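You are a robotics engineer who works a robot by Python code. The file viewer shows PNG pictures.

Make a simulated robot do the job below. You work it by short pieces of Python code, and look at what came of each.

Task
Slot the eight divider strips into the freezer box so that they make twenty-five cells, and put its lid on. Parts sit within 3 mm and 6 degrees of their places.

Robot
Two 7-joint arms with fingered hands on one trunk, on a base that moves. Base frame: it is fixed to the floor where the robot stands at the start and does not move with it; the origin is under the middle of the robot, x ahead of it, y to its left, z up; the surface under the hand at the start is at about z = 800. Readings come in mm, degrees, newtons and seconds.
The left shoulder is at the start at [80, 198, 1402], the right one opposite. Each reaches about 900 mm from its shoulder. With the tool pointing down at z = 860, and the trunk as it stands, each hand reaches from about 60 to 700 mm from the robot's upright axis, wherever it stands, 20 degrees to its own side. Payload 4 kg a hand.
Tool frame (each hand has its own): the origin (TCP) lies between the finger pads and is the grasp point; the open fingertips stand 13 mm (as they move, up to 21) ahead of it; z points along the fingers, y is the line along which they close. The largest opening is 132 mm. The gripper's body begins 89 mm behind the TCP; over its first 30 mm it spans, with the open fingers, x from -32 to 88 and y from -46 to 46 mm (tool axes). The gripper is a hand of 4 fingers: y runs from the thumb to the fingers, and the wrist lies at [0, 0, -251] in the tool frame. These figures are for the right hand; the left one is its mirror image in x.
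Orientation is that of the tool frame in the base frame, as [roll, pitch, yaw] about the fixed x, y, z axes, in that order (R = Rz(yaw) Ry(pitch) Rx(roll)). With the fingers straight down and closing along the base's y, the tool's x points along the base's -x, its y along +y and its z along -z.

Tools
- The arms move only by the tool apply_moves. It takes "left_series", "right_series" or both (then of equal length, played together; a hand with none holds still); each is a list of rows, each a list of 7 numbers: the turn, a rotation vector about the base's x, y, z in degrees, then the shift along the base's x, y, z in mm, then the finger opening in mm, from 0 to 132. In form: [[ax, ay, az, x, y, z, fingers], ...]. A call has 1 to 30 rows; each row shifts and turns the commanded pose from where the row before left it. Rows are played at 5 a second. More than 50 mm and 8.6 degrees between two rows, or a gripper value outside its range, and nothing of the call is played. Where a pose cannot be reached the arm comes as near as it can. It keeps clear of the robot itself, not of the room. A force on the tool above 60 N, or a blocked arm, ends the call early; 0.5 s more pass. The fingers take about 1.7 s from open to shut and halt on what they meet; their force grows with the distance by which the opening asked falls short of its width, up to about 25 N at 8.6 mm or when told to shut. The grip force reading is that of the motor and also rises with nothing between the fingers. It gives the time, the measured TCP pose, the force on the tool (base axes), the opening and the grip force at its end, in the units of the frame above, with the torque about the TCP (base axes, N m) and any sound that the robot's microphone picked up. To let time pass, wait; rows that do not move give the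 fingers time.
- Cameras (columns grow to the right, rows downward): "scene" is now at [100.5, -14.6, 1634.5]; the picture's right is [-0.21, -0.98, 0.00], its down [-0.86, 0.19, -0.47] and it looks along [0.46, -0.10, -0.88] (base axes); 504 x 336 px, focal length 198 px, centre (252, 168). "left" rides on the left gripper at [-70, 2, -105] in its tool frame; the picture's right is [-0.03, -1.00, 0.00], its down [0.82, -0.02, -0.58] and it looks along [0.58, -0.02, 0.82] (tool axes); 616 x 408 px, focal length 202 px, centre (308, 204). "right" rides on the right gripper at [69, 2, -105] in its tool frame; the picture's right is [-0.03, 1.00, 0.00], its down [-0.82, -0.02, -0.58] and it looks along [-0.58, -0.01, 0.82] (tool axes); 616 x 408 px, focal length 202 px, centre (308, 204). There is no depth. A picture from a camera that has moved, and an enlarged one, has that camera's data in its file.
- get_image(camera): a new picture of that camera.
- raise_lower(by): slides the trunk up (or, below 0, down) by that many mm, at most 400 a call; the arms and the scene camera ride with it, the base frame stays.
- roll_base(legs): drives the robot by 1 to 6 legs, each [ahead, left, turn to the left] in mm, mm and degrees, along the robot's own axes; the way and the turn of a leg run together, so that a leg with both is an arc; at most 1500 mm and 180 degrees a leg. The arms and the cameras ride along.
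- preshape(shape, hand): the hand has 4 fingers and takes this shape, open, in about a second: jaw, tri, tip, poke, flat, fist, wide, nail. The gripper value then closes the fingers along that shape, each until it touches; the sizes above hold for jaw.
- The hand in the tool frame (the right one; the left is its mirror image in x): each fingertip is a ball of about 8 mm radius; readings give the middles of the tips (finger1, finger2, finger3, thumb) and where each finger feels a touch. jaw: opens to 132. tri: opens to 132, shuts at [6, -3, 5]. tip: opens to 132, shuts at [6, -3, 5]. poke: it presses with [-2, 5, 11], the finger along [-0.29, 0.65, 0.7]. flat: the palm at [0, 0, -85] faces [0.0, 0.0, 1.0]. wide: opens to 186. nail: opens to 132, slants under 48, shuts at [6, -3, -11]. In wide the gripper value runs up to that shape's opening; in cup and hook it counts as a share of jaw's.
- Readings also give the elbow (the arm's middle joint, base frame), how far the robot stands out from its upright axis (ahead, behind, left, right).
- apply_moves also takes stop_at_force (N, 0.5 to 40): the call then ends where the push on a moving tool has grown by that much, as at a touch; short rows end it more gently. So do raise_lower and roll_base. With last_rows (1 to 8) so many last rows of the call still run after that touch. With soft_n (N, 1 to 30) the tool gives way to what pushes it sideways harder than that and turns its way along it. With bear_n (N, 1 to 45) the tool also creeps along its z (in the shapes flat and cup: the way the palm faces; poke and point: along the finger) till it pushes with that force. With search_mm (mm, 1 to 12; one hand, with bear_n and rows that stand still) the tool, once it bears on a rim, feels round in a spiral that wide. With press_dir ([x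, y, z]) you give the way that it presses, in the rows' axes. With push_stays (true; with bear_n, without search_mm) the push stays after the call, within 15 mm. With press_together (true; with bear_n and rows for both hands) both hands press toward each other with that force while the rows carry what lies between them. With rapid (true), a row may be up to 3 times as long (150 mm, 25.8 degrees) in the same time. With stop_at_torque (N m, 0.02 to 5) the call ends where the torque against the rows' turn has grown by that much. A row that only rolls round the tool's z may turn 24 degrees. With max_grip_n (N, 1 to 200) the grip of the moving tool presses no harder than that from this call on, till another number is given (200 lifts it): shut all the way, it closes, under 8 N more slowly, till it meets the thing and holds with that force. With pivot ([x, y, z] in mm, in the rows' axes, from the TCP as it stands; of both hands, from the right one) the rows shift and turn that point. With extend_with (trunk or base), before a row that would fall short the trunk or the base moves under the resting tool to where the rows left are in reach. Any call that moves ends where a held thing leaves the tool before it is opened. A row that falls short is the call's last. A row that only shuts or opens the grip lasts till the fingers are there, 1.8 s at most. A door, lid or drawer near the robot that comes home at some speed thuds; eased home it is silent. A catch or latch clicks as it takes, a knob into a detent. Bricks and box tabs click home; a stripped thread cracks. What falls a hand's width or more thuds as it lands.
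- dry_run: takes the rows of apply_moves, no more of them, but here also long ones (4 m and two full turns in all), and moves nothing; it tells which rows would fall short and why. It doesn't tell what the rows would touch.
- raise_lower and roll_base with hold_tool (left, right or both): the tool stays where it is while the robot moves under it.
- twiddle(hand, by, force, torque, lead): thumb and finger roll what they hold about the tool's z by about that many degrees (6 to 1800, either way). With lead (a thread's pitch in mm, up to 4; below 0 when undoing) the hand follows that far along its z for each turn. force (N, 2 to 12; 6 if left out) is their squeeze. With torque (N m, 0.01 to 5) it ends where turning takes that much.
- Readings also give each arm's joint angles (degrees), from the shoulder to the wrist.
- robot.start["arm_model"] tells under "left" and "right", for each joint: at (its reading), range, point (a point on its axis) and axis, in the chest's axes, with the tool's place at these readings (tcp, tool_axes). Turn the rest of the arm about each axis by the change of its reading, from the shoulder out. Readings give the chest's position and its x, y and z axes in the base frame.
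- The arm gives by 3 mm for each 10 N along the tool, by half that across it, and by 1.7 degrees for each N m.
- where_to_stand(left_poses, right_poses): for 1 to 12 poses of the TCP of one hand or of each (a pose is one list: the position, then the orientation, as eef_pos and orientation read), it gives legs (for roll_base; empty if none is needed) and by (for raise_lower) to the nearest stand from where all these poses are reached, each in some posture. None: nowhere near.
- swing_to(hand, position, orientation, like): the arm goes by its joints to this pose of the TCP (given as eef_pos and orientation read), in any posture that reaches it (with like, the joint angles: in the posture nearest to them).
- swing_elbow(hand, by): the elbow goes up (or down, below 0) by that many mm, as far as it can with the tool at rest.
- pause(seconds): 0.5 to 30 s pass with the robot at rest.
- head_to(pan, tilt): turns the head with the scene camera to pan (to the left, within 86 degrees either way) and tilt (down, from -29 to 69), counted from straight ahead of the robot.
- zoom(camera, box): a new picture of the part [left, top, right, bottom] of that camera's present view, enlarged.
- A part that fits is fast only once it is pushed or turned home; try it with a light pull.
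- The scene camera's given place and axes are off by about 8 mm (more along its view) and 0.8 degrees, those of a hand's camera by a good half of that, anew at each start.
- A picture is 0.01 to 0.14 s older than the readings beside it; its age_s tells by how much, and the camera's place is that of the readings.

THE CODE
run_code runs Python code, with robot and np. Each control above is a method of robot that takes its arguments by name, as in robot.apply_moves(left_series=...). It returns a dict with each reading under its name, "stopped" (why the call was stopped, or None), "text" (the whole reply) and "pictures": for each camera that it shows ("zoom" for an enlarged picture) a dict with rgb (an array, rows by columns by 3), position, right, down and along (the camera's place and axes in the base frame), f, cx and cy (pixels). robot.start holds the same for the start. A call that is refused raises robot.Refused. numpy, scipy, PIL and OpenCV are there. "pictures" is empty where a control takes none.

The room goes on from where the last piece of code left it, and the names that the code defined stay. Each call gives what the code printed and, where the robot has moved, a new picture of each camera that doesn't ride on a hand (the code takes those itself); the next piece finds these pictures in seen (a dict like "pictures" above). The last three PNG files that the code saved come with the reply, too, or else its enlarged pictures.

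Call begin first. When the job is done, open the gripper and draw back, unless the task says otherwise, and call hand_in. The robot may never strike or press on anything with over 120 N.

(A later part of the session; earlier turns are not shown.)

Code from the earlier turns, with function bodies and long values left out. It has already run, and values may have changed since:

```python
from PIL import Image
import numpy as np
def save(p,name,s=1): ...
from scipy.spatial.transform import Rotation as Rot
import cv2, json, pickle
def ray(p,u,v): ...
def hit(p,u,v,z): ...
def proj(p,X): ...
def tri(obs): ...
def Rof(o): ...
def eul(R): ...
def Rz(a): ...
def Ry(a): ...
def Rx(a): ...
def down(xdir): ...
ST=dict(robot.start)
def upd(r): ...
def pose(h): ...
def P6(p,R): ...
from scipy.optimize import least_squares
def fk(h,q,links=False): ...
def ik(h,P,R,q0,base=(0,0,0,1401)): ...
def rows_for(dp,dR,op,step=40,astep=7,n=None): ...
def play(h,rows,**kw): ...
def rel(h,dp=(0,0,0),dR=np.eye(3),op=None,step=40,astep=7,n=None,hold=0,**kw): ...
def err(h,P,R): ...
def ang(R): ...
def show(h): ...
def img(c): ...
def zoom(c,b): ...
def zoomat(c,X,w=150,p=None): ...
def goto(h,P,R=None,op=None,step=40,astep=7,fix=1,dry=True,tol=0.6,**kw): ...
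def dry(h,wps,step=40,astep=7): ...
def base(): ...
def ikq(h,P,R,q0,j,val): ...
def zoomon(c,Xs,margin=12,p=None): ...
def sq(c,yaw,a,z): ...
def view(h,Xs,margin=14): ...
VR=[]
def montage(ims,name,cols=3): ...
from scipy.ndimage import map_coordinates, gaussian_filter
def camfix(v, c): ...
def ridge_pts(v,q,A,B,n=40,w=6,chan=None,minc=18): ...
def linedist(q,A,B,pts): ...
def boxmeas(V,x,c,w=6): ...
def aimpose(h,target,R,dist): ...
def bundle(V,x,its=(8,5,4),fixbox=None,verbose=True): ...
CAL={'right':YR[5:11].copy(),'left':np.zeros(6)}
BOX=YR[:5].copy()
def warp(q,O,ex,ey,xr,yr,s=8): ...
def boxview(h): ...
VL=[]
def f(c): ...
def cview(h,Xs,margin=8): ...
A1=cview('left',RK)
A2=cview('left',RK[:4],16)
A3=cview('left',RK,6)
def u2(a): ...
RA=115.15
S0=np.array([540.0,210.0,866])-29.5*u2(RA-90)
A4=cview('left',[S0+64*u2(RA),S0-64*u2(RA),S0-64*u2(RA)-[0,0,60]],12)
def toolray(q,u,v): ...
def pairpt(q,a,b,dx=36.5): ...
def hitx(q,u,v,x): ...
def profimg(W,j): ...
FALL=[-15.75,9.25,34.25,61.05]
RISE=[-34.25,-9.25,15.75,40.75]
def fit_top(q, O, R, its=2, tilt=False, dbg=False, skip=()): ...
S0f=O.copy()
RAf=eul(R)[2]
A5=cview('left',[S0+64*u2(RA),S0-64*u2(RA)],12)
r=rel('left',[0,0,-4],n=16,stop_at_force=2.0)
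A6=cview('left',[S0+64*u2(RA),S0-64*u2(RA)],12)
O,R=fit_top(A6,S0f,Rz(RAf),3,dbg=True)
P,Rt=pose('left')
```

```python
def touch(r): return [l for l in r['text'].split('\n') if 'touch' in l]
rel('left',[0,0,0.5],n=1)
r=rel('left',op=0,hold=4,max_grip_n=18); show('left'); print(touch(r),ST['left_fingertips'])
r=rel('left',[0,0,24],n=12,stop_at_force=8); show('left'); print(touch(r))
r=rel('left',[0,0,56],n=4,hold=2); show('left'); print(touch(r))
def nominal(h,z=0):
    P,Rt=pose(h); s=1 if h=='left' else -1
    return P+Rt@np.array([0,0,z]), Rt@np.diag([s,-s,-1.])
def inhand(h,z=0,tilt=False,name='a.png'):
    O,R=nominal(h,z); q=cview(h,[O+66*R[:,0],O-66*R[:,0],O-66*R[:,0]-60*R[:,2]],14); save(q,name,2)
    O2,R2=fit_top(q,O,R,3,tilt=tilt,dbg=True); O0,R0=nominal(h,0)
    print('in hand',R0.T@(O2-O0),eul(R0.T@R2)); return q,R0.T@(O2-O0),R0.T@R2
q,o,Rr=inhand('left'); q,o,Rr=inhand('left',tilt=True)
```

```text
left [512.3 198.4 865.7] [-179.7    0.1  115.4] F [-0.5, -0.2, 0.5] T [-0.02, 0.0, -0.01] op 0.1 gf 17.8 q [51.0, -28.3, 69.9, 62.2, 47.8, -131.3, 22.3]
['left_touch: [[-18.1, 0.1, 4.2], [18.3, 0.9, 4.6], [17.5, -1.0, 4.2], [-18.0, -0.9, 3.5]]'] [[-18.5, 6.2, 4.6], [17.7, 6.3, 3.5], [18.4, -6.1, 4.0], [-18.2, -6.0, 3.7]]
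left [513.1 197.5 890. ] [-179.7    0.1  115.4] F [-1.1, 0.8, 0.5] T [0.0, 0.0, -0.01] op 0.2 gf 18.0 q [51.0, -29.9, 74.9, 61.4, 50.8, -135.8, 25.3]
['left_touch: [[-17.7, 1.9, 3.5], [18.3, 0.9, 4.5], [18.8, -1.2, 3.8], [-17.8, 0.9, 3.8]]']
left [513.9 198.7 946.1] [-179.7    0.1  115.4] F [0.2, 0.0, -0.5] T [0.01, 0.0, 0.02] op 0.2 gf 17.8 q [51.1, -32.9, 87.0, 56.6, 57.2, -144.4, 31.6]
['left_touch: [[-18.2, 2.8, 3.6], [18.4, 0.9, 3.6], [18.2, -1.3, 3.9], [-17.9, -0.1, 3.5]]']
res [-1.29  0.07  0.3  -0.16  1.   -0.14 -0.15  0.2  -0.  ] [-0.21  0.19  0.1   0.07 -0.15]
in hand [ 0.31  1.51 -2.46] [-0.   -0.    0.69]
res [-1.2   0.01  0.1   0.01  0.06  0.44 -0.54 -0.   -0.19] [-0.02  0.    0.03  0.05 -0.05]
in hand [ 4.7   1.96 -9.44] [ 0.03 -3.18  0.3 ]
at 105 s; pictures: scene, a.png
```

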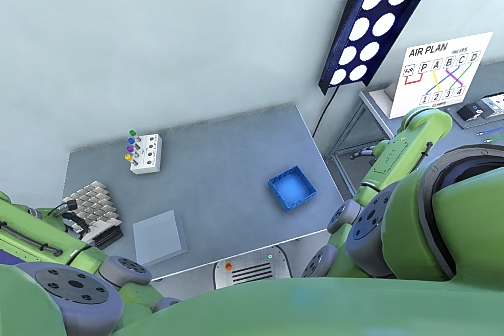

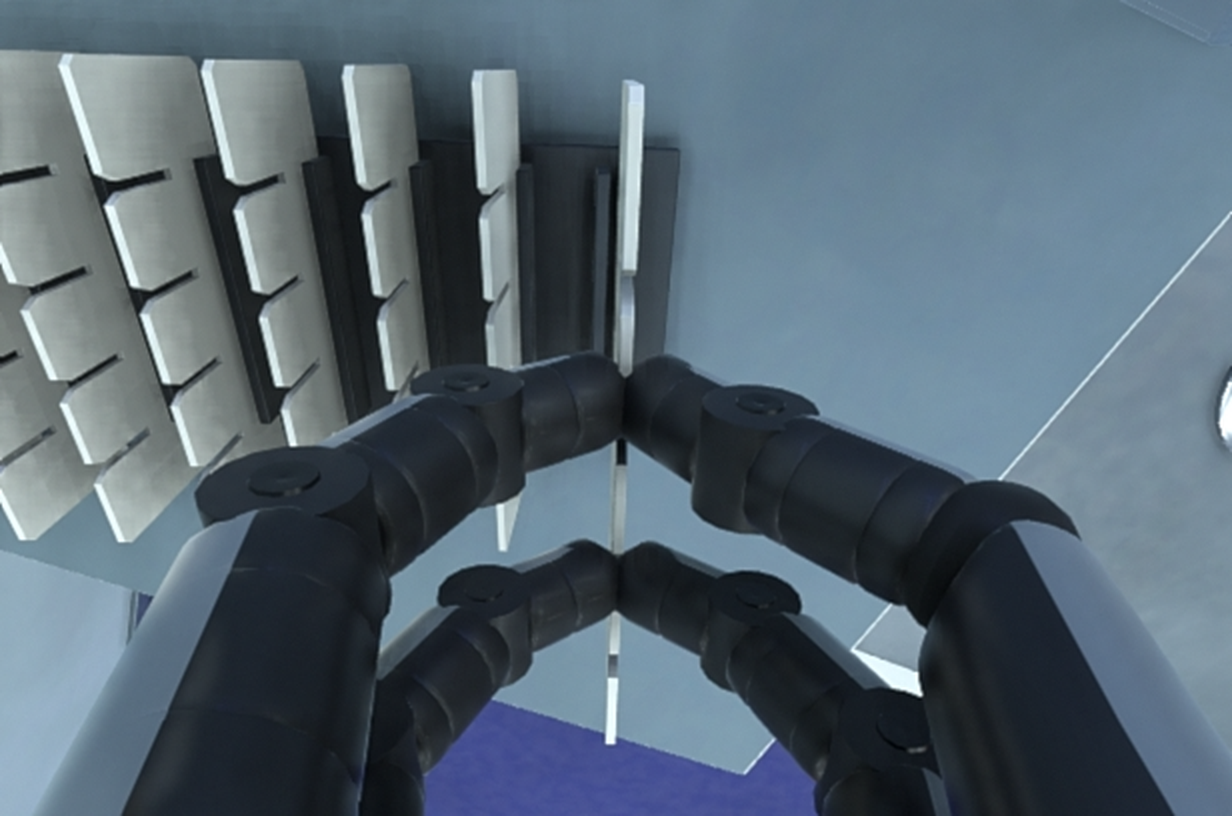

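```python
def toolwarp(q,z=0,yr=(-6,6)):
    P,Rt=q['tool']; s=1 if q['hand']=='left' else -1
    R=Rt@np.diag([s,-s,-1.]); return warp(q,P+Rt@np.array([0,0,z]),R[:,0],R[:,1],(-70,70),yr,8)
upd(robot.pause(seconds=2))
O,R=nominal('left'); q2=cview('left',[O+66*R[:,0],O-66*R[:,0]],14)
out=[]
for qq in (A6,q,q2):
    W=toolwarp(qq); j=np.argmax(gaussian_filter(W.astype(float).mean(2).mean(1),4)); out+=[W,profimg(W,j)]
Image.fromarray(np.vstack(out)).save('a.png')
sc=img('scene'); z=zoomat('scene',O-[0,0,30],84,sc); save(z,'b.png',2)
```

```text
at 107 s; pictures: scene, a.png, b.png
```

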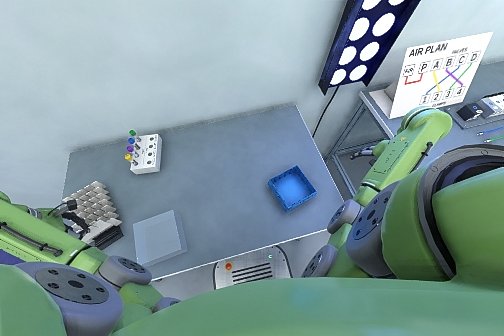

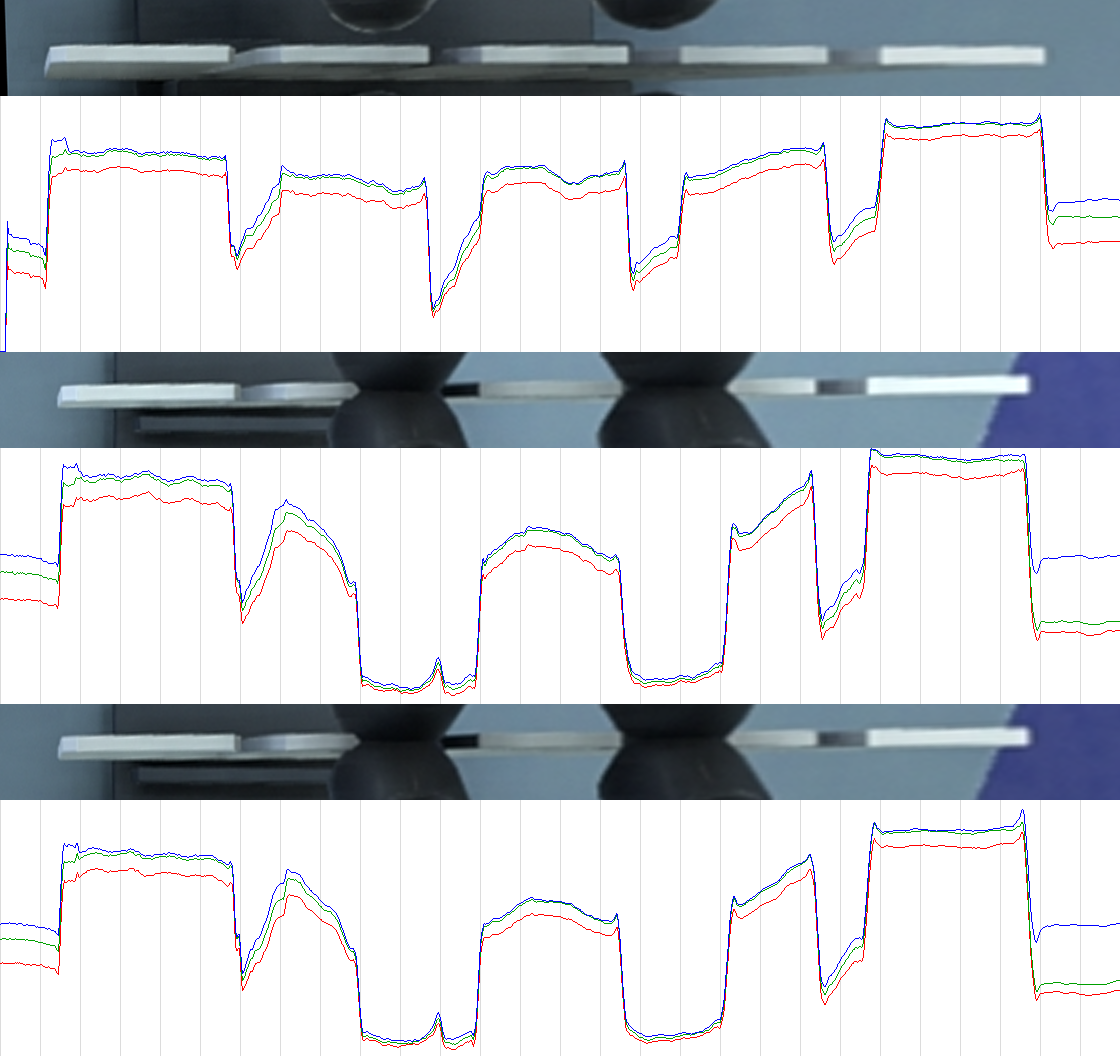

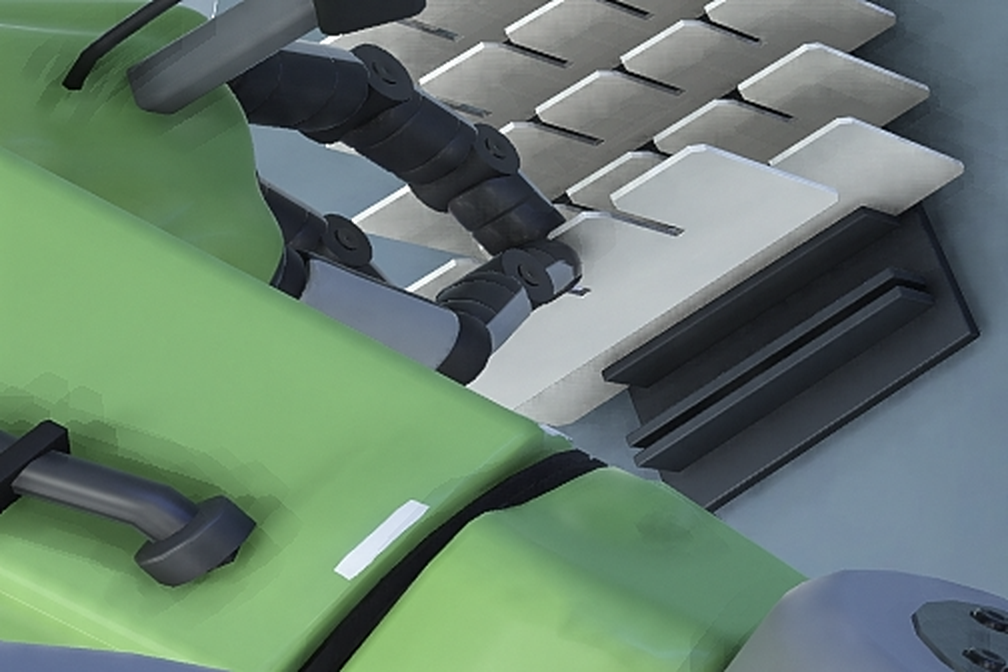

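```python
BY=17.1
Robs=down(BY+270)@Ry(-25); cam=np.r_[BOX[:2],1030]+340*u2(BY-90)
Pobs=cam-Robs@np.array([69,2,-105.]); print(Pobs)
goto('right',[600,-790,990],down(197),fix=0); show('right')
goto('right',Pobs,Robs,fix=0); show('right')
goto('left',[590,190,985],down(115),fix=0)
goto('left',[675,-20,985],down(90),fix=0)
goto('left',[620,-300,975],down(40),fix=0); show('left')
def groove(k,axis=0):  # axis 0: strip along BY ; offset along BY+90
    return np.r_[BOX[:2],0]+k*u2(BY+90+90*axis)
goto('left',groove(-37.5)+[0,0,925],down(BY)); show('left')
p=img('right'); save(p,'a.png',2); p=img('left'); save(p,'b.png',2)
```

```text
[ 622.04 -731.4   964.  ]
right [ 599.9 -789.9  991.4] [-179.8   -0.1 -162.8] F [-0.3, 0.3, -0.7] T [0.0, -0.01, 0.01] op 132.0 gf 0.0 q [44.5, -9.3, 87.2, 33.1, 123.1, 143.8, -28.7]
right [ 622.5 -730.2  962.4] [179.8  25.3 -73. ] F [-0.1, -1.0, 0.1] T [0.02, 0.0, -0.01] op 132.0 gf 0.0 q [43.7, 13.5, 79.7, 1.0, 125.5, 156.8, -125.0]
left [ 621.  -300.5  975.6] [-179.8   -0.1   39.9] F [0.0, -0.6, 0.2] T [0.0, 0.01, 0.0] op 0.2 gf 18.5 q [-32.8, -22.5, 91.7, 44.9, 62.8, -151.4, 45.7]
left [ 563.1 -546.4  923.4] [179.6   0.   17. ] F [0.0, -0.5, 0.1] T [0.0, -0.02, -0.03] op 0.2 gf 17.9 q [-58.9, 20.4, 53.3, 28.6, 45.3, -127.1, 31.2]
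at 122 s; pictures: scene, a.png, b.png
```

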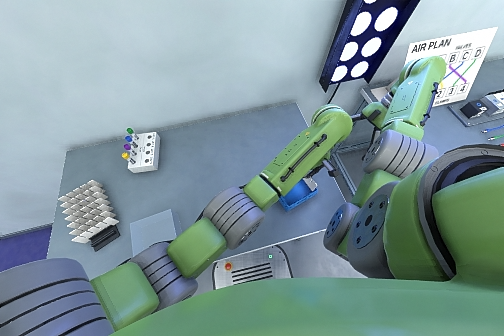

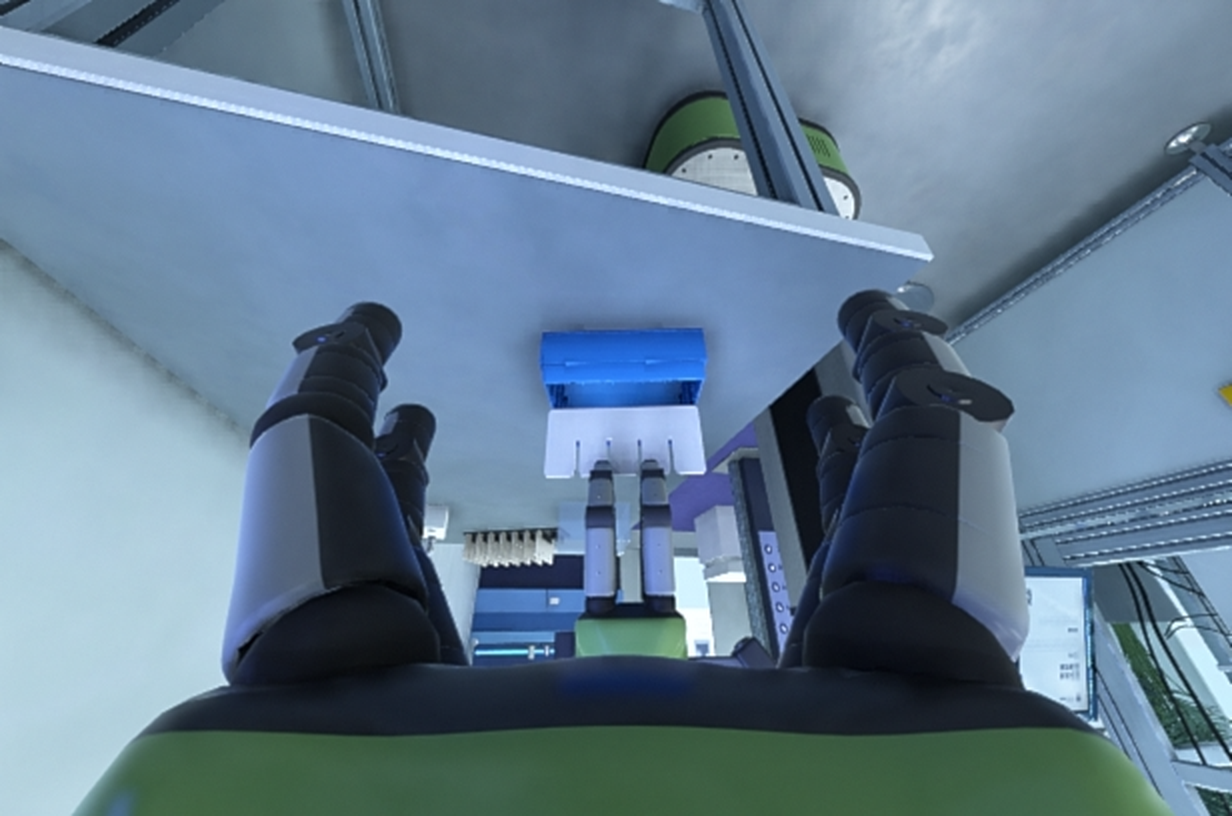

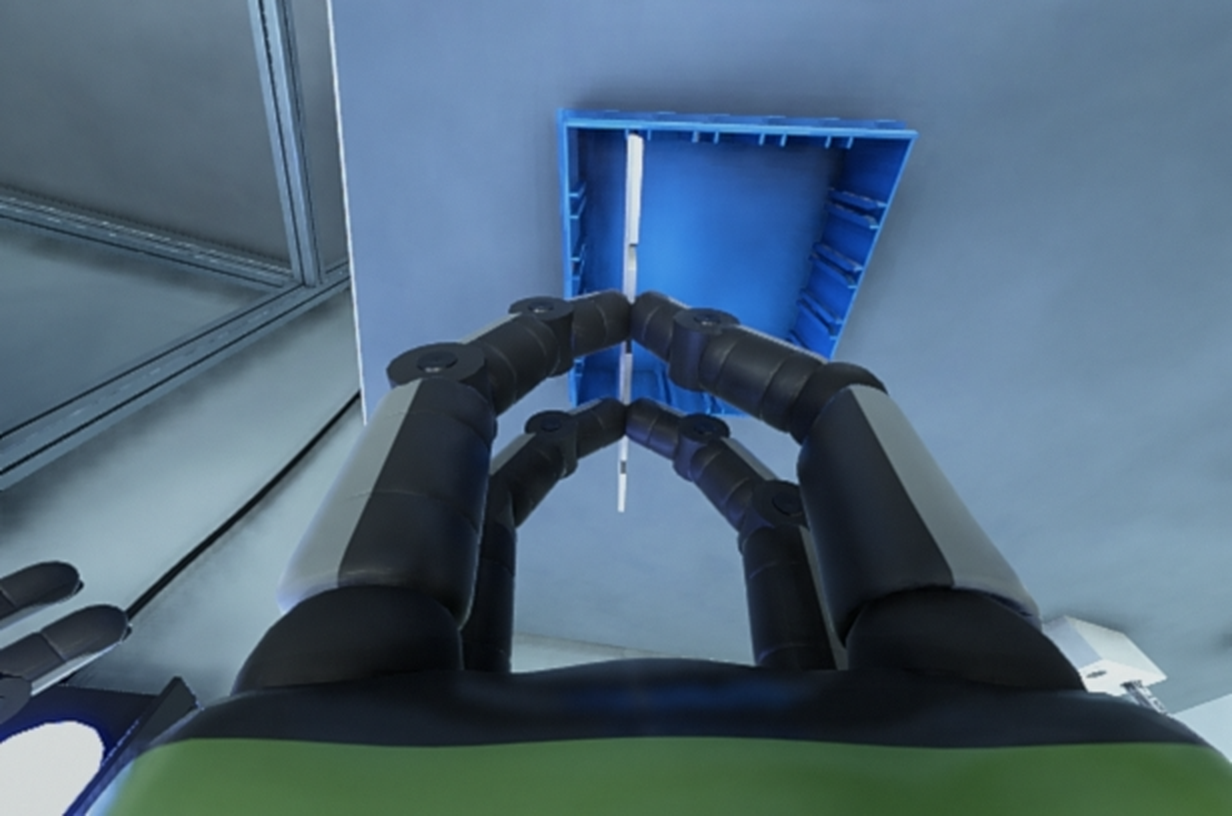

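```python
def fitbox(q,B,its=(7,4),minpts=6,sig=(1.5,1.5,.5,1.0),dbg=True,edges=(0,1,2,3)):
    # box pose (x,y,yaw,z) as this picture sees it
    y=np.array(B,float).copy()
    for w in its:
        C=sq(y[:2],y[2],y[3],y[4]); M=[]
        for k in edges:
            o=[a for a in ridge_pts(q,q,C[k],C[(k+1)%4],n=60,w=w) if a[1]<7]
            o=[a for a in o if (lambda c: c[2]>c[0]+70)(q['rgb'][int(a[0][1]),int(a[0][0])].astype(int))]
            if len(o)>=minpts: M.append((k,np.array([a[0] for a in o])))
        def f(p):
            C=sq(p[:2],p[2],B[3],p[3]); out=[]
            for k,pts in M: out+=list(linedist(q,C[k],C[(k+1)%4],pts)/.5)
            return np.r_[out,(p-np.array(B)[[0,1,2,4]])/np.array(sig)]
        s=least_squares(f,y[[0,1,2,4]],loss='soft_l1'); y[[0,1,2,4]]=s.x
    if dbg:
        C=sq(y[:2],y[2],y[3],y[4]); print(' box',q['hand'],y,[(k,len(p),round(float(np.median(linedist(q,C[k],C[(k+1)%4],p))),2)) for k,p in M])
    return y
def grid(W,xr,yr,s,xs=(),ys=(),col=(255,0,0)):
    W=W.copy()
    for x in xs: cv2.line(W,(int(round((x-xr[0])*s)),0),(int(round((x-xr[0])*s)),W.shape[0]),col,1)
    for y in ys: cv2.line(W,(0,int(round((yr[1]-y)*s))),(W.shape[1],int(round((yr[1]-y)*s))),col,1)
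    return W
O,R=nominal('left',2.7)
qs=cview('right',np.r_[sq(BOX[:2],BY,66,849),[O+66*R[:,0],O-66*R[:,0]]],4); save(qs,'a.png',2)
Bs=fitbox(qs,BOX)
ql=cview('left',np.r_[sq(BOX[:2],BY,66,849),[O+66*R[:,0]]],6); Bl=fitbox(ql,BOX); save(ql,'c.png',2)
W=warp(qs,O-R[:,1],R[:,0],R[:,2],(-70,70),(-90,10),8); Image.fromarray(grid(W,(-70,70),(-90,10),8,(-63.3,0,63.3),(0,-58))).save('b.png')
```

```text
box right [ 550.35 -509.33   17.31   64.52  850.29] [(0, 8, 0.24), (1, 21, 0.01), (2, 38, -0.0), (3, 20, -0.05)]
 box left [ 551.82 -509.84   16.93   64.52  850.47] [(0, 45, 0.0), (1, 21, 0.06), (2, 43, 0.05), (3, 12, -0.2)]
at 122 s; pictures: a.png, c.png, b.png
```

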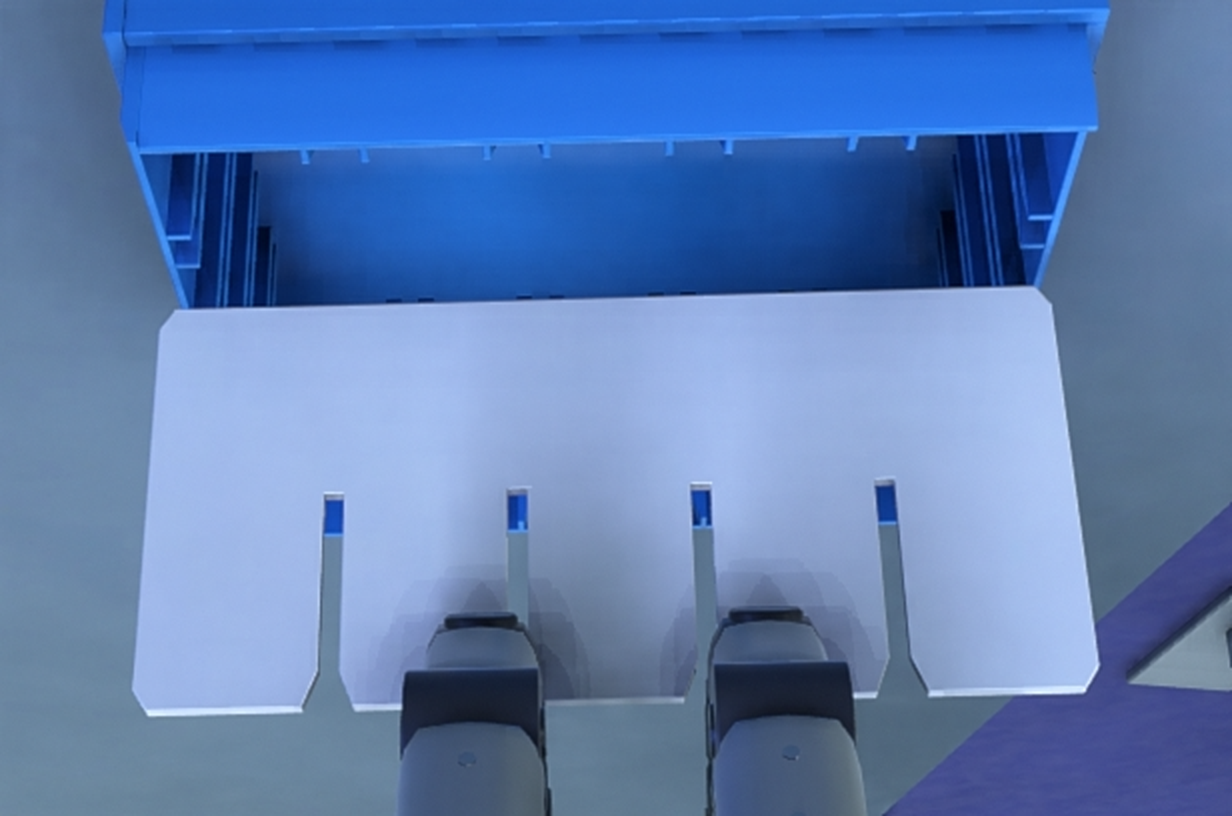

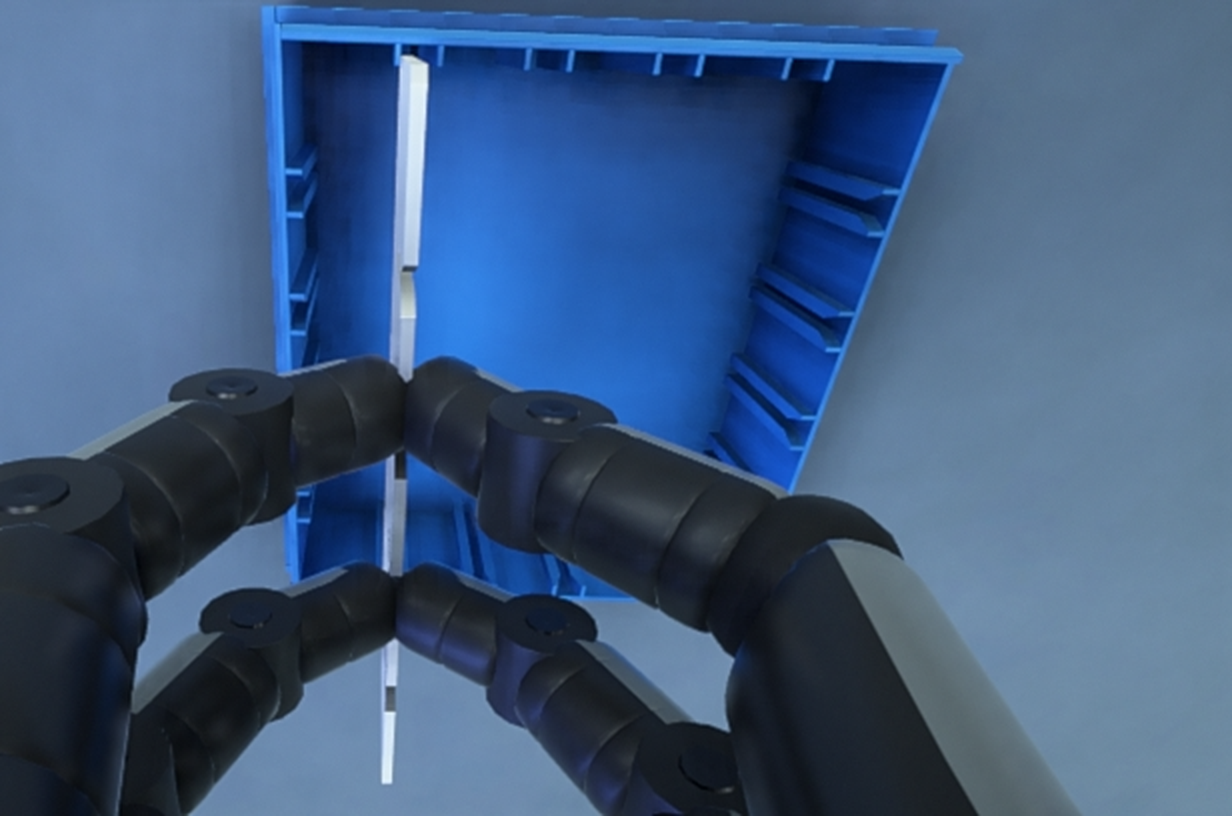

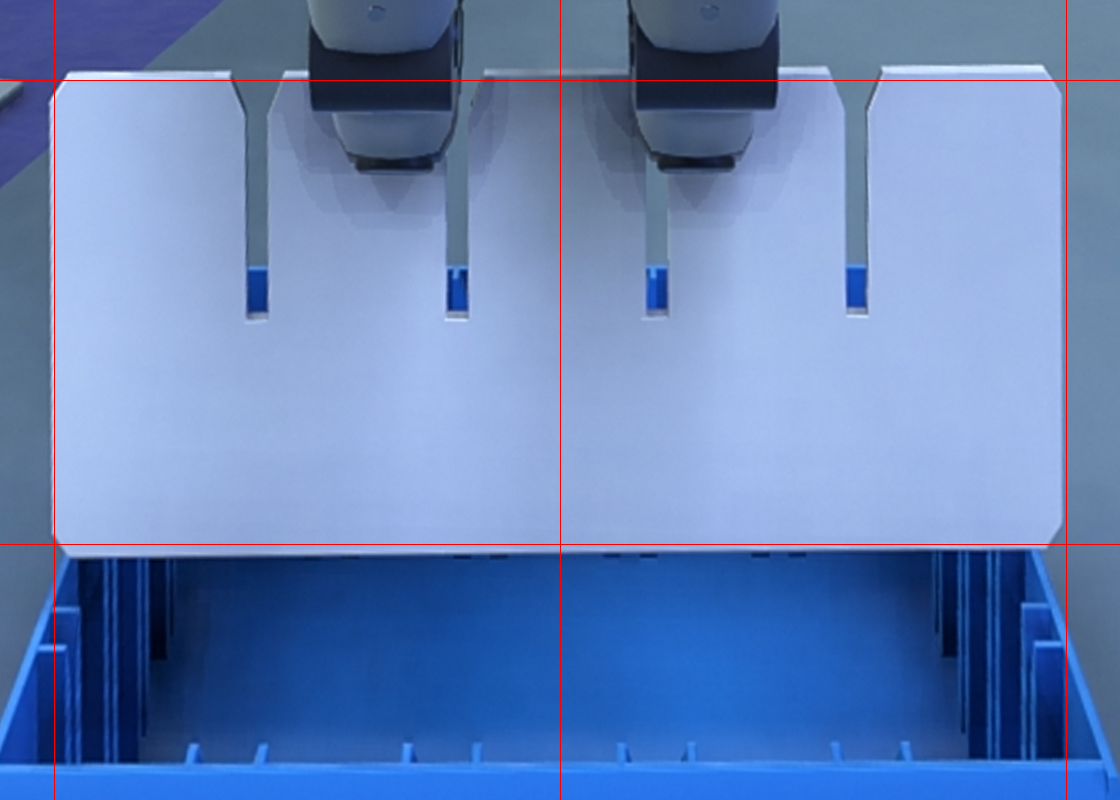

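```python
HL=63.25; HS=60.
def edgepos(pr,xs,x0,w,sg=0):
    d=np.gradient(gaussian_filter(pr,1.5)); m=np.where(abs(xs-x0)<w)[0]
    e=abs(d) if sg==0 else sg*d
    j=m[np.argmax(e[m])]; return xs[j],e[j]
def fit_side(q,O,R,its=(5,1.5),dbg=True,flipped=False):
    O=np.array(O,float);R=R.copy()
    sgn=np.sign((np.array(q['position'])-O)@R[:,1])
    for w in its:
        W=warp(q,O+sgn*R[:,1],R[:,0],R[:,2],(-72,72),(-70,10),8).astype(float); g=W[...,0]
        xs=np.arange(g.shape[1])/8-72+1/16; zs=10-(np.arange(g.shape[0])+.5)/8
        A=[];b=[]
        for z in(-8,-16,-24,-32,-40,-48,-53):
            pr=g[abs(zs-z)<2].mean(0)
            for x0,sg in((-HL,1),(HL,-1)):
                x,e=edgepos(pr,xs,x0,w,sg)
                if e>1.5: A.append([1,0,-z]); b.append(x-x0)
        for x0 in(-55,-47,-28,-22,-4,4,22,28,47,55):
            pr=g[:,abs(xs-x0)<2].mean(1); z,e=edgepos(pr,zs,-HS,w,-1)
            if e>1.5: A.append([0,1,x0]); b.append(z+HS)
        A=np.array(A,float);b=np.array(b)
        s=least_squares(lambda p:(A@p-b)/.15,[np.median(b[A[:,0]==1]),np.median(b[A[:,1]==1]),0],loss='soft_l1'); p=s.x
        O=O+R@np.array([p[0],0,p[1]]); R=R@Ry(-np.degrees(p[2]))
    if dbg: print(' side res',len(b),(s.fun*.15).round(1))
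    return O,R
def fit_lat(q,O,R,dbg=True,xcs=(-52,-46,46,52)):
    O=np.array(O,float);R=R.copy(); ims=[]
    for it in range(2):
        W=warp(q,O,R[:,0],R[:,1],(-70,70),(-8,8),8); g=W.astype(float)[...,0]
        ys=8-(np.arange(g.shape[0])+.5)/8; xs=np.arange(g.shape[1])/8-70+1/16; cy=[]
        cam=R.T@(np.array(q['position'])-O)
        for xc in xcs:
            pr=g[:,abs(xs-xc)<2.5].mean(1); box=np.convolve(pr,np.ones(16)/16,'same'); box[abs(ys)>4]=-1; j=np.argmax(box)
            d=np.gradient(gaussian_filter(pr,1)); a=j-14+np.argmax(d[j-14:j-2]); b=j+2+np.argmin(d[j+2:j+15])
            cy.append(ys[a]-1.0 if cam[1]<-2 else ys[b]+1.0 if cam[1]>2 else (ys[a]+ys[b])/2)
        k=np.polyfit(xcs,cy,1); O=O+R[:,1]*k[1]; R=R@Rz(np.degrees(k[0]))
    Wt=warp(q,O,R[:,0],R[:,1],(-70,70),(-8,8),8)
    Wb=warp(q,O-HS*R[:,2],R[:,0],R[:,1],(-70,70),(-8,8),8)
    return O,R,np.vstack([grid(Wt,(-70,70),(-8,8),8,(-61,61),(-1,1)),grid(Wb,(-70,70),(-8,8),8,(-61,61),(-1,1))]),Wb
def inbox(O,R,B,ax):
    Rb=Rz(B[2]+ax); o=Rb.T@(O-np.array([B[0],B[1],B[4]])); r=Rb.T@R
    return o,r
O1,R1=fit_side(qs,O,R); print(O1-O,eul(R.T@R1))
o,r=inbox(O1,R1,Bs,0); print('side: top',o,'bottom',o-HS*r[:,2],eul(r))
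O2,R2,Wd,Wb=fit_lat(ql,O1,R1); o,r=inbox(O2,R2,Bl,0); print('own: top',o,'bottom',o-HS*r[:,2],eul(r))
Image.fromarray(Wd).save('a.png')
```

```text
side res 24 [-0.2 -0.1 -0.2  0.1 -0.1  0.1 -0.1  0.1 -0.1  0.2 -0.1  0.2 -0.   0.2  0.   0.   0.1  0.1 -0.1 -0.1 -0.1 -0.1 -0.   0.1]
[-0.7  -0.21  0.87] [ 0.   -0.51  0.  ]
side: top [  0.41 -39.2   71.29] bottom [  0.94 -39.62  11.29] [-0.4  -0.51 -0.31]
own: top [ -0.59 -39.53  71.12] bottom [ -0.06 -39.94  11.12] [-0.4  -0.51  0.3 ]
at 122 s; pictures: a.png
```

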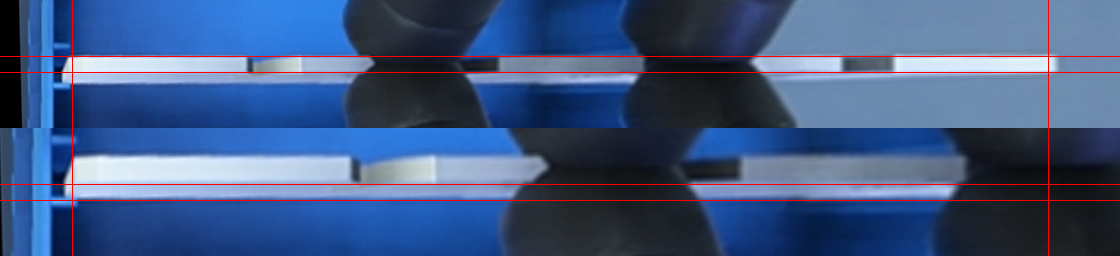

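```python
for v in VL+[a['raw'] for a in (A1,A2,A3,A4,A5,A6,q,q2,ql)]:
    P,Rt=v['tool']; print(Rt.T@(v['position']-P),(Rt.T@v['along']*100),(Rt.T@v['right']*100))
```

```text
[ -70.28    2.76 -104.59] [57.88 -1.46 81.54] [ -2.52 -99.97  -0.01]
[ -69.92    2.43 -105.09] [57.53 -1.52 81.79] [ -2.51 -99.96  -0.1 ]
[ -70.49    1.54 -104.44] [57.64 -1.37 81.7 ] [ -2.64 -99.97   0.19]
[ -70.62    2.67 -104.35] [57.68 -1.58 81.68] [ -2.49 -99.97  -0.17]
[ -70.04    3.39 -105.68] [57.8  -1.59 81.59] [ -2.68 -99.97  -0.05]
[ -68.18    2.16 -104.38] [57.72 -1.37 81.66] [ -2.53 -99.96   0.13]
[ -69.16    0.7  -103.86] [57.82 -1.52 81.58] [ -2.53 -99.97  -0.08]
[ -68.8     2.55 -105.08] [57.6  -1.36 81.74] [ -2.37 -99.97  -0.  ]
[ -69.47   -0.22 -104.36] [57.92 -1.5  81.5 ] [ -2.5  -99.98  -0.06]
[ -70.03    0.95 -105.75] [57.86 -1.35 81.55] [ -2.44 -99.97   0.08]
[ -70.24    0.53 -105.14] [57.73 -1.62 81.63] [ -2.61 -99.97  -0.14]
[ -71.22    0.83 -104.98] [57.71 -1.08 81.67] [ -2.39 -99.97   0.35]
[ -70.98    1.77 -105.81] [57.66 -1.53 81.69] [ -2.51 -99.96  -0.09]
[ -71.9     3.05 -104.69] [57.76 -1.58 81.62] [ -2.7  -99.96  -0.01]
[ -70.4    -0.24 -104.78] [57.81 -1.52 81.58] [ -2.41 -99.97  -0.15]
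[ -70.4    -0.24 -104.78] [57.83 -1.49 81.57] [ -2.43 -99.97  -0.12]
[ -70.33    2.66 -106.18] [57.68 -1.48 81.67] [ -2.46 -99.97  -0.06]
at 122 s; pictures: none, as the robot has not moved
```

```python
MOUNT={}
for h,V in(('left',VL+[a['raw'] for a in (A1,A2,A3,A4,A5,A6,q,ql)]),('right',VR)):
    ps=[];Rs=[]
    for v in V:
        P,Rt=v['tool']; ps.append(Rt.T@(v['position']-P)); Rs.append(Rt.T@np.c_[v['right'],v['down'],v['along']])
    MOUNT[h]=(np.mean(ps,0),Rot.from_matrix(Rs).mean().as_matrix()); print(h,MOUNT[h][0])
def camtool(z):
    p,Rm=MOUNT[z['hand']]; Rc=Rot.from_matrix(np.c_[z['right'],z['down'],z['along']]).as_matrix(); Rt=Rc@Rm.T
    return np.array(z['position'])-Rt@p,Rt
def cview(h,Xs,margin=8):
    p=camfix(dict(img(h),tool=pose(h)),CAL[h])
    z=dict(zoomon(h,Xs,margin,p)); z['hand']=h; z['tool']=camtool(z); z['raw']=dict(z)
    return camfix(z,CAL[h])
IH={'left':(np.array([0,0,-2.]),np.eye(3)),'right':(np.array([0,0,4.]),np.eye(3))}   # strip in nominal hand frame
def handframe(h,tool=None):
    P,Rt=pose(h) if tool is None else tool; s=1 if h=='left' else -1
    return P,Rt@np.diag([s,-s,-1.])
def strip_pose(h,tool=None):
    P,R=handframe(h,tool); return P+R@IH[h][0],R@IH[h][1]
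def measure(h,ax,pics=True,dbg=False):
    ob='right' if h=='left' else 'left'
    O,R=strip_pose(h); rim=sq(BOX[:2],BOX[2],66,849)
    qs=cview(ob,np.r_[rim,[O+66*R[:,0],O-66*R[:,0]]],4); Bs=fitbox(qs,BOX,dbg=dbg)
    ql=cview(h,np.r_[rim,[O+66*R[:,0]]],6); Bl=fitbox(ql,BOX,dbg=True)
    O,R=strip_pose(h,ql['tool'])
    O1,R1=fit_side(qs,O,R,dbg=dbg); os_,rs=inbox(O1,R1,Bs,ax)
    # same strip expressed in the own picture's box frame
    Rb=Rz(Bl[2]+ax); ol,rl=inbox(O,R,Bl,ax); e=eul(rl); e[1]=eul(rs)[1]
    Ol=np.array([Bl[0],Bl[1],Bl[4]])+Rb@np.array([os_[0],ol[1],ol[2]*.5+os_[2]*.5]); Rl=Rb@Rof(e)
    O2,R2,Wd,Wb=fit_lat(ql,Ol,Rl); o,r=inbox(O2,R2,Bl,ax)
    P,Rh=handframe(h,ql['tool']); IH[h]=(Rh.T@(O2-P),Rh.T@R2)
    print(' top',o,'bottom',o-HS*r[:,2],'rpy',eul(r),' in hand',IH[h][0],eul(IH[h][1]))
    if pics:
        W=warp(qs,O1,R1[:,0],R1[:,2],(-70,70),(-80,10),8); W=grid(W,(-70,70),(-80,10),8,(-HL,HL),(0,-HS))
        Image.fromarray(np.vstack([Wd,W])).save('a.png'); save(ql,'b.png',2)
    global LAST; LAST=dict(qs=qs,ql=ql,Bs=Bs,Bl=Bl)
    return o,r
def correct(h,ax,o,r,k,hb,step=6):
    # bring strip to groove k, bottom edge hb above the rim
    Rb=Rz(BOX[2]+ax); dR=Rb@r.T@Rb.T; dp=Rb@(np.array([0,k,hb+HS])-o)
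    P,Rh=handframe(h); arm=Rh@IH[h][0]; dp=dp+arm-dR@arm
    rel(h,dp,dR,step=step,hold=2)
o,r=measure('left',0); correct('left',0,o,r,-37.5,3); o,r=measure('left',0,dbg=True); show('left')
```

```text
left [ -70.13    1.72 -104.95]
right [  69.34    1.13 -105.11]
 box left [ 551.85 -509.84   16.94   64.52  850.45] [(0, 45, 0.0), (1, 18, -0.29), (2, 43, 0.07), (3, 11, -0.12)]
 top [  0.37 -39.56  71.98] bottom [  0.96 -39.95  11.98] rpy [-0.37 -0.56  0.31]  in hand [ 0.54 -0.37 -2.16] [-0.   -0.61  0.29]
 box right [ 550.22 -509.45   17.27   64.52  850.24] [(0, 8, 0.12), (1, 14, 0.01), (2, 9, -0.02), (3, 15, 0.01)]
 box left [ 552.11 -509.84   17.07   64.52  848.72] [(0, 42, 0.0), (1, 21, -0.17), (2, 40, -0.01), (3, 11, 0.02)]
 side res 24 [-0.3  0.2 -0.3  0.2 -0.3  0.3 -0.3  0.3 -0.3  0.3 -0.3  0.3 -0.3  0.3  0.   0.1  0.1 -0.1 -0.1 -0.1 -0.1 -0.1  0.1  0.1]
 top [ -0.38 -38.22  63.8 ] bottom [ -0.41 -38.33   3.8 ] rpy [-0.11  0.03 -0.16]  in hand [ 0.82 -0.43 -2.23] [-0.   -0.38  0.36]
left [ 561.1 -545.8  915.8] [179.8   0.6  16.5] F [0.7, 0.0, 0.5] T [-0.01, 0.01, 0.0] op 0.1 gf 18.3 q [-58.8, 20.5, 52.1, 28.5, 45.1, -126.2, 30.0]
at 123 s; pictures: scene, a.png, b.png
```

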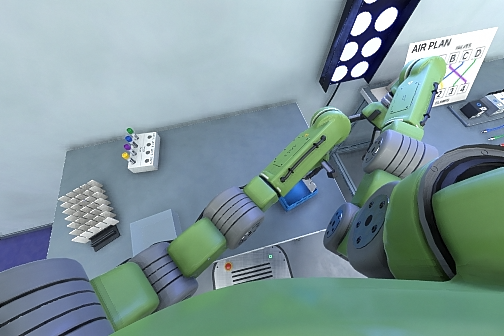

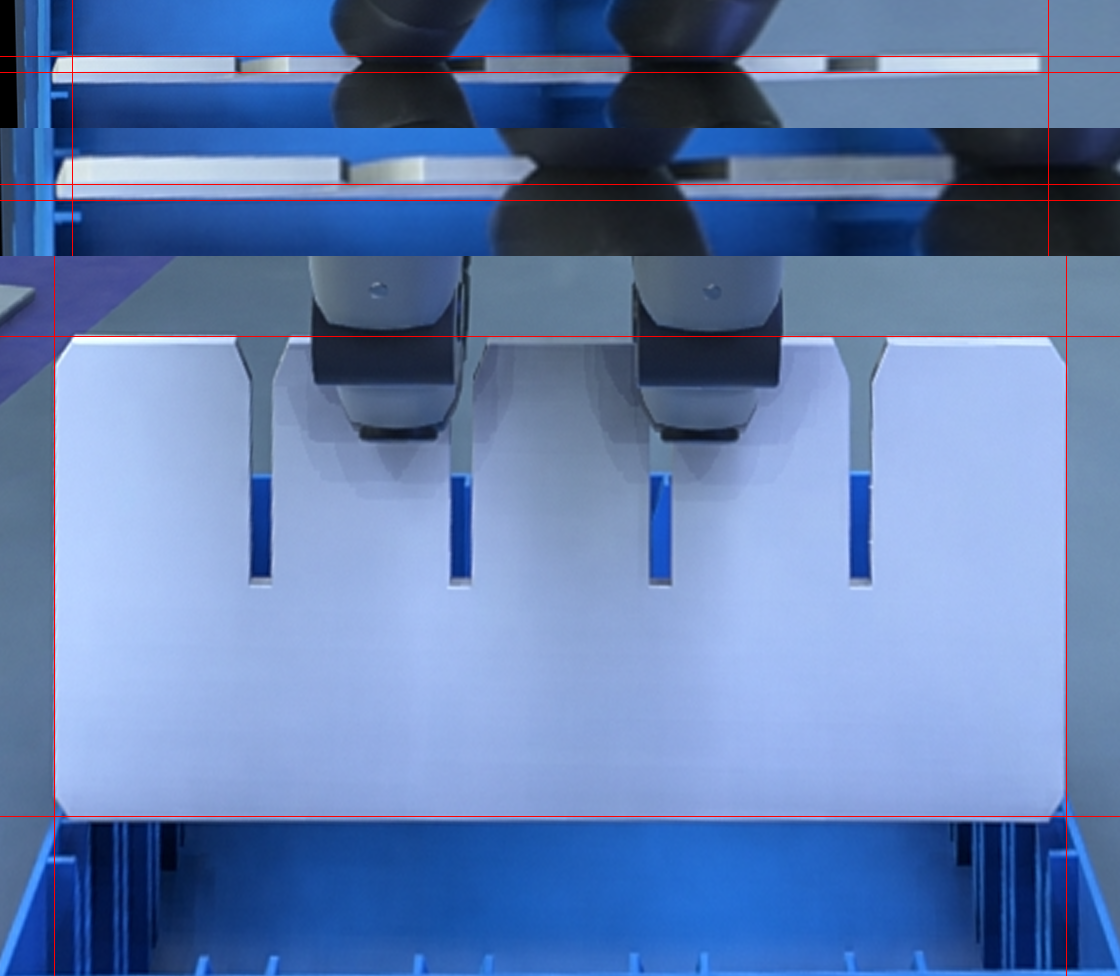

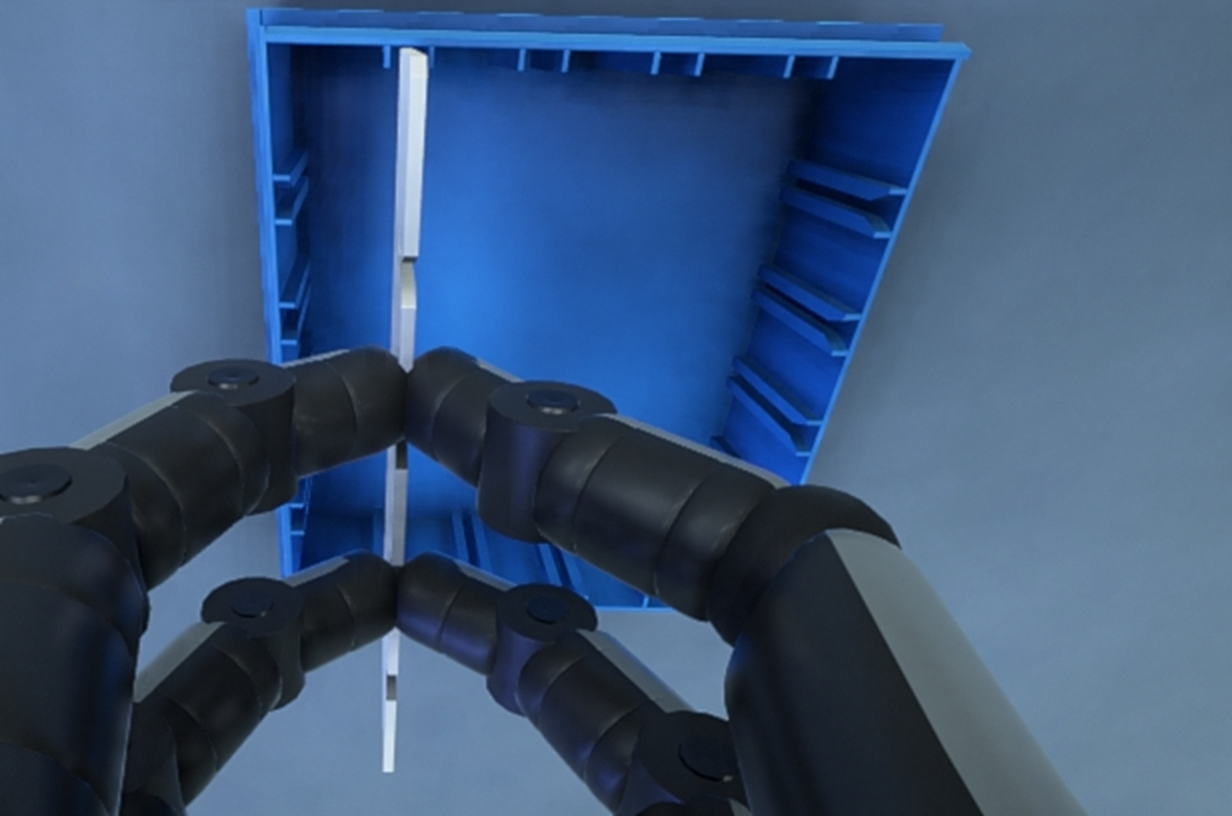

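```python
correct('left',0,o,r,-37.5,3)
r_=rel('left',[0,0,-18],n=18,stop_at_force=3); show('left')
o,r=measure('left',0)
```

```text
left [ 561.3 -545.1  896.8] [179.8   0.6  16.5] F [0.2, 0.1, 0.4] T [0.01, 0.01, -0.02] op 0.1 gf 18.1 q [-58.7, 20.4, 49.5, 29.2, 43.1, -122.9, 27.9]
 box left [ 552.7  -510.8    17.01   64.52  849.88] [(0, 39, 0.02), (1, 22, -0.14), (2, 33, -0.02), (3, 20, -0.14)]
 top [  0.44 -37.25  44.65] bottom [  0.32 -37.34 -15.35] rpy [-0.08  0.11 -0.15]  in hand [ 0.95 -0.43 -1.79] [-0.   -0.4   0.36]
at 128 s; pictures: scene, a.png, b.png
```

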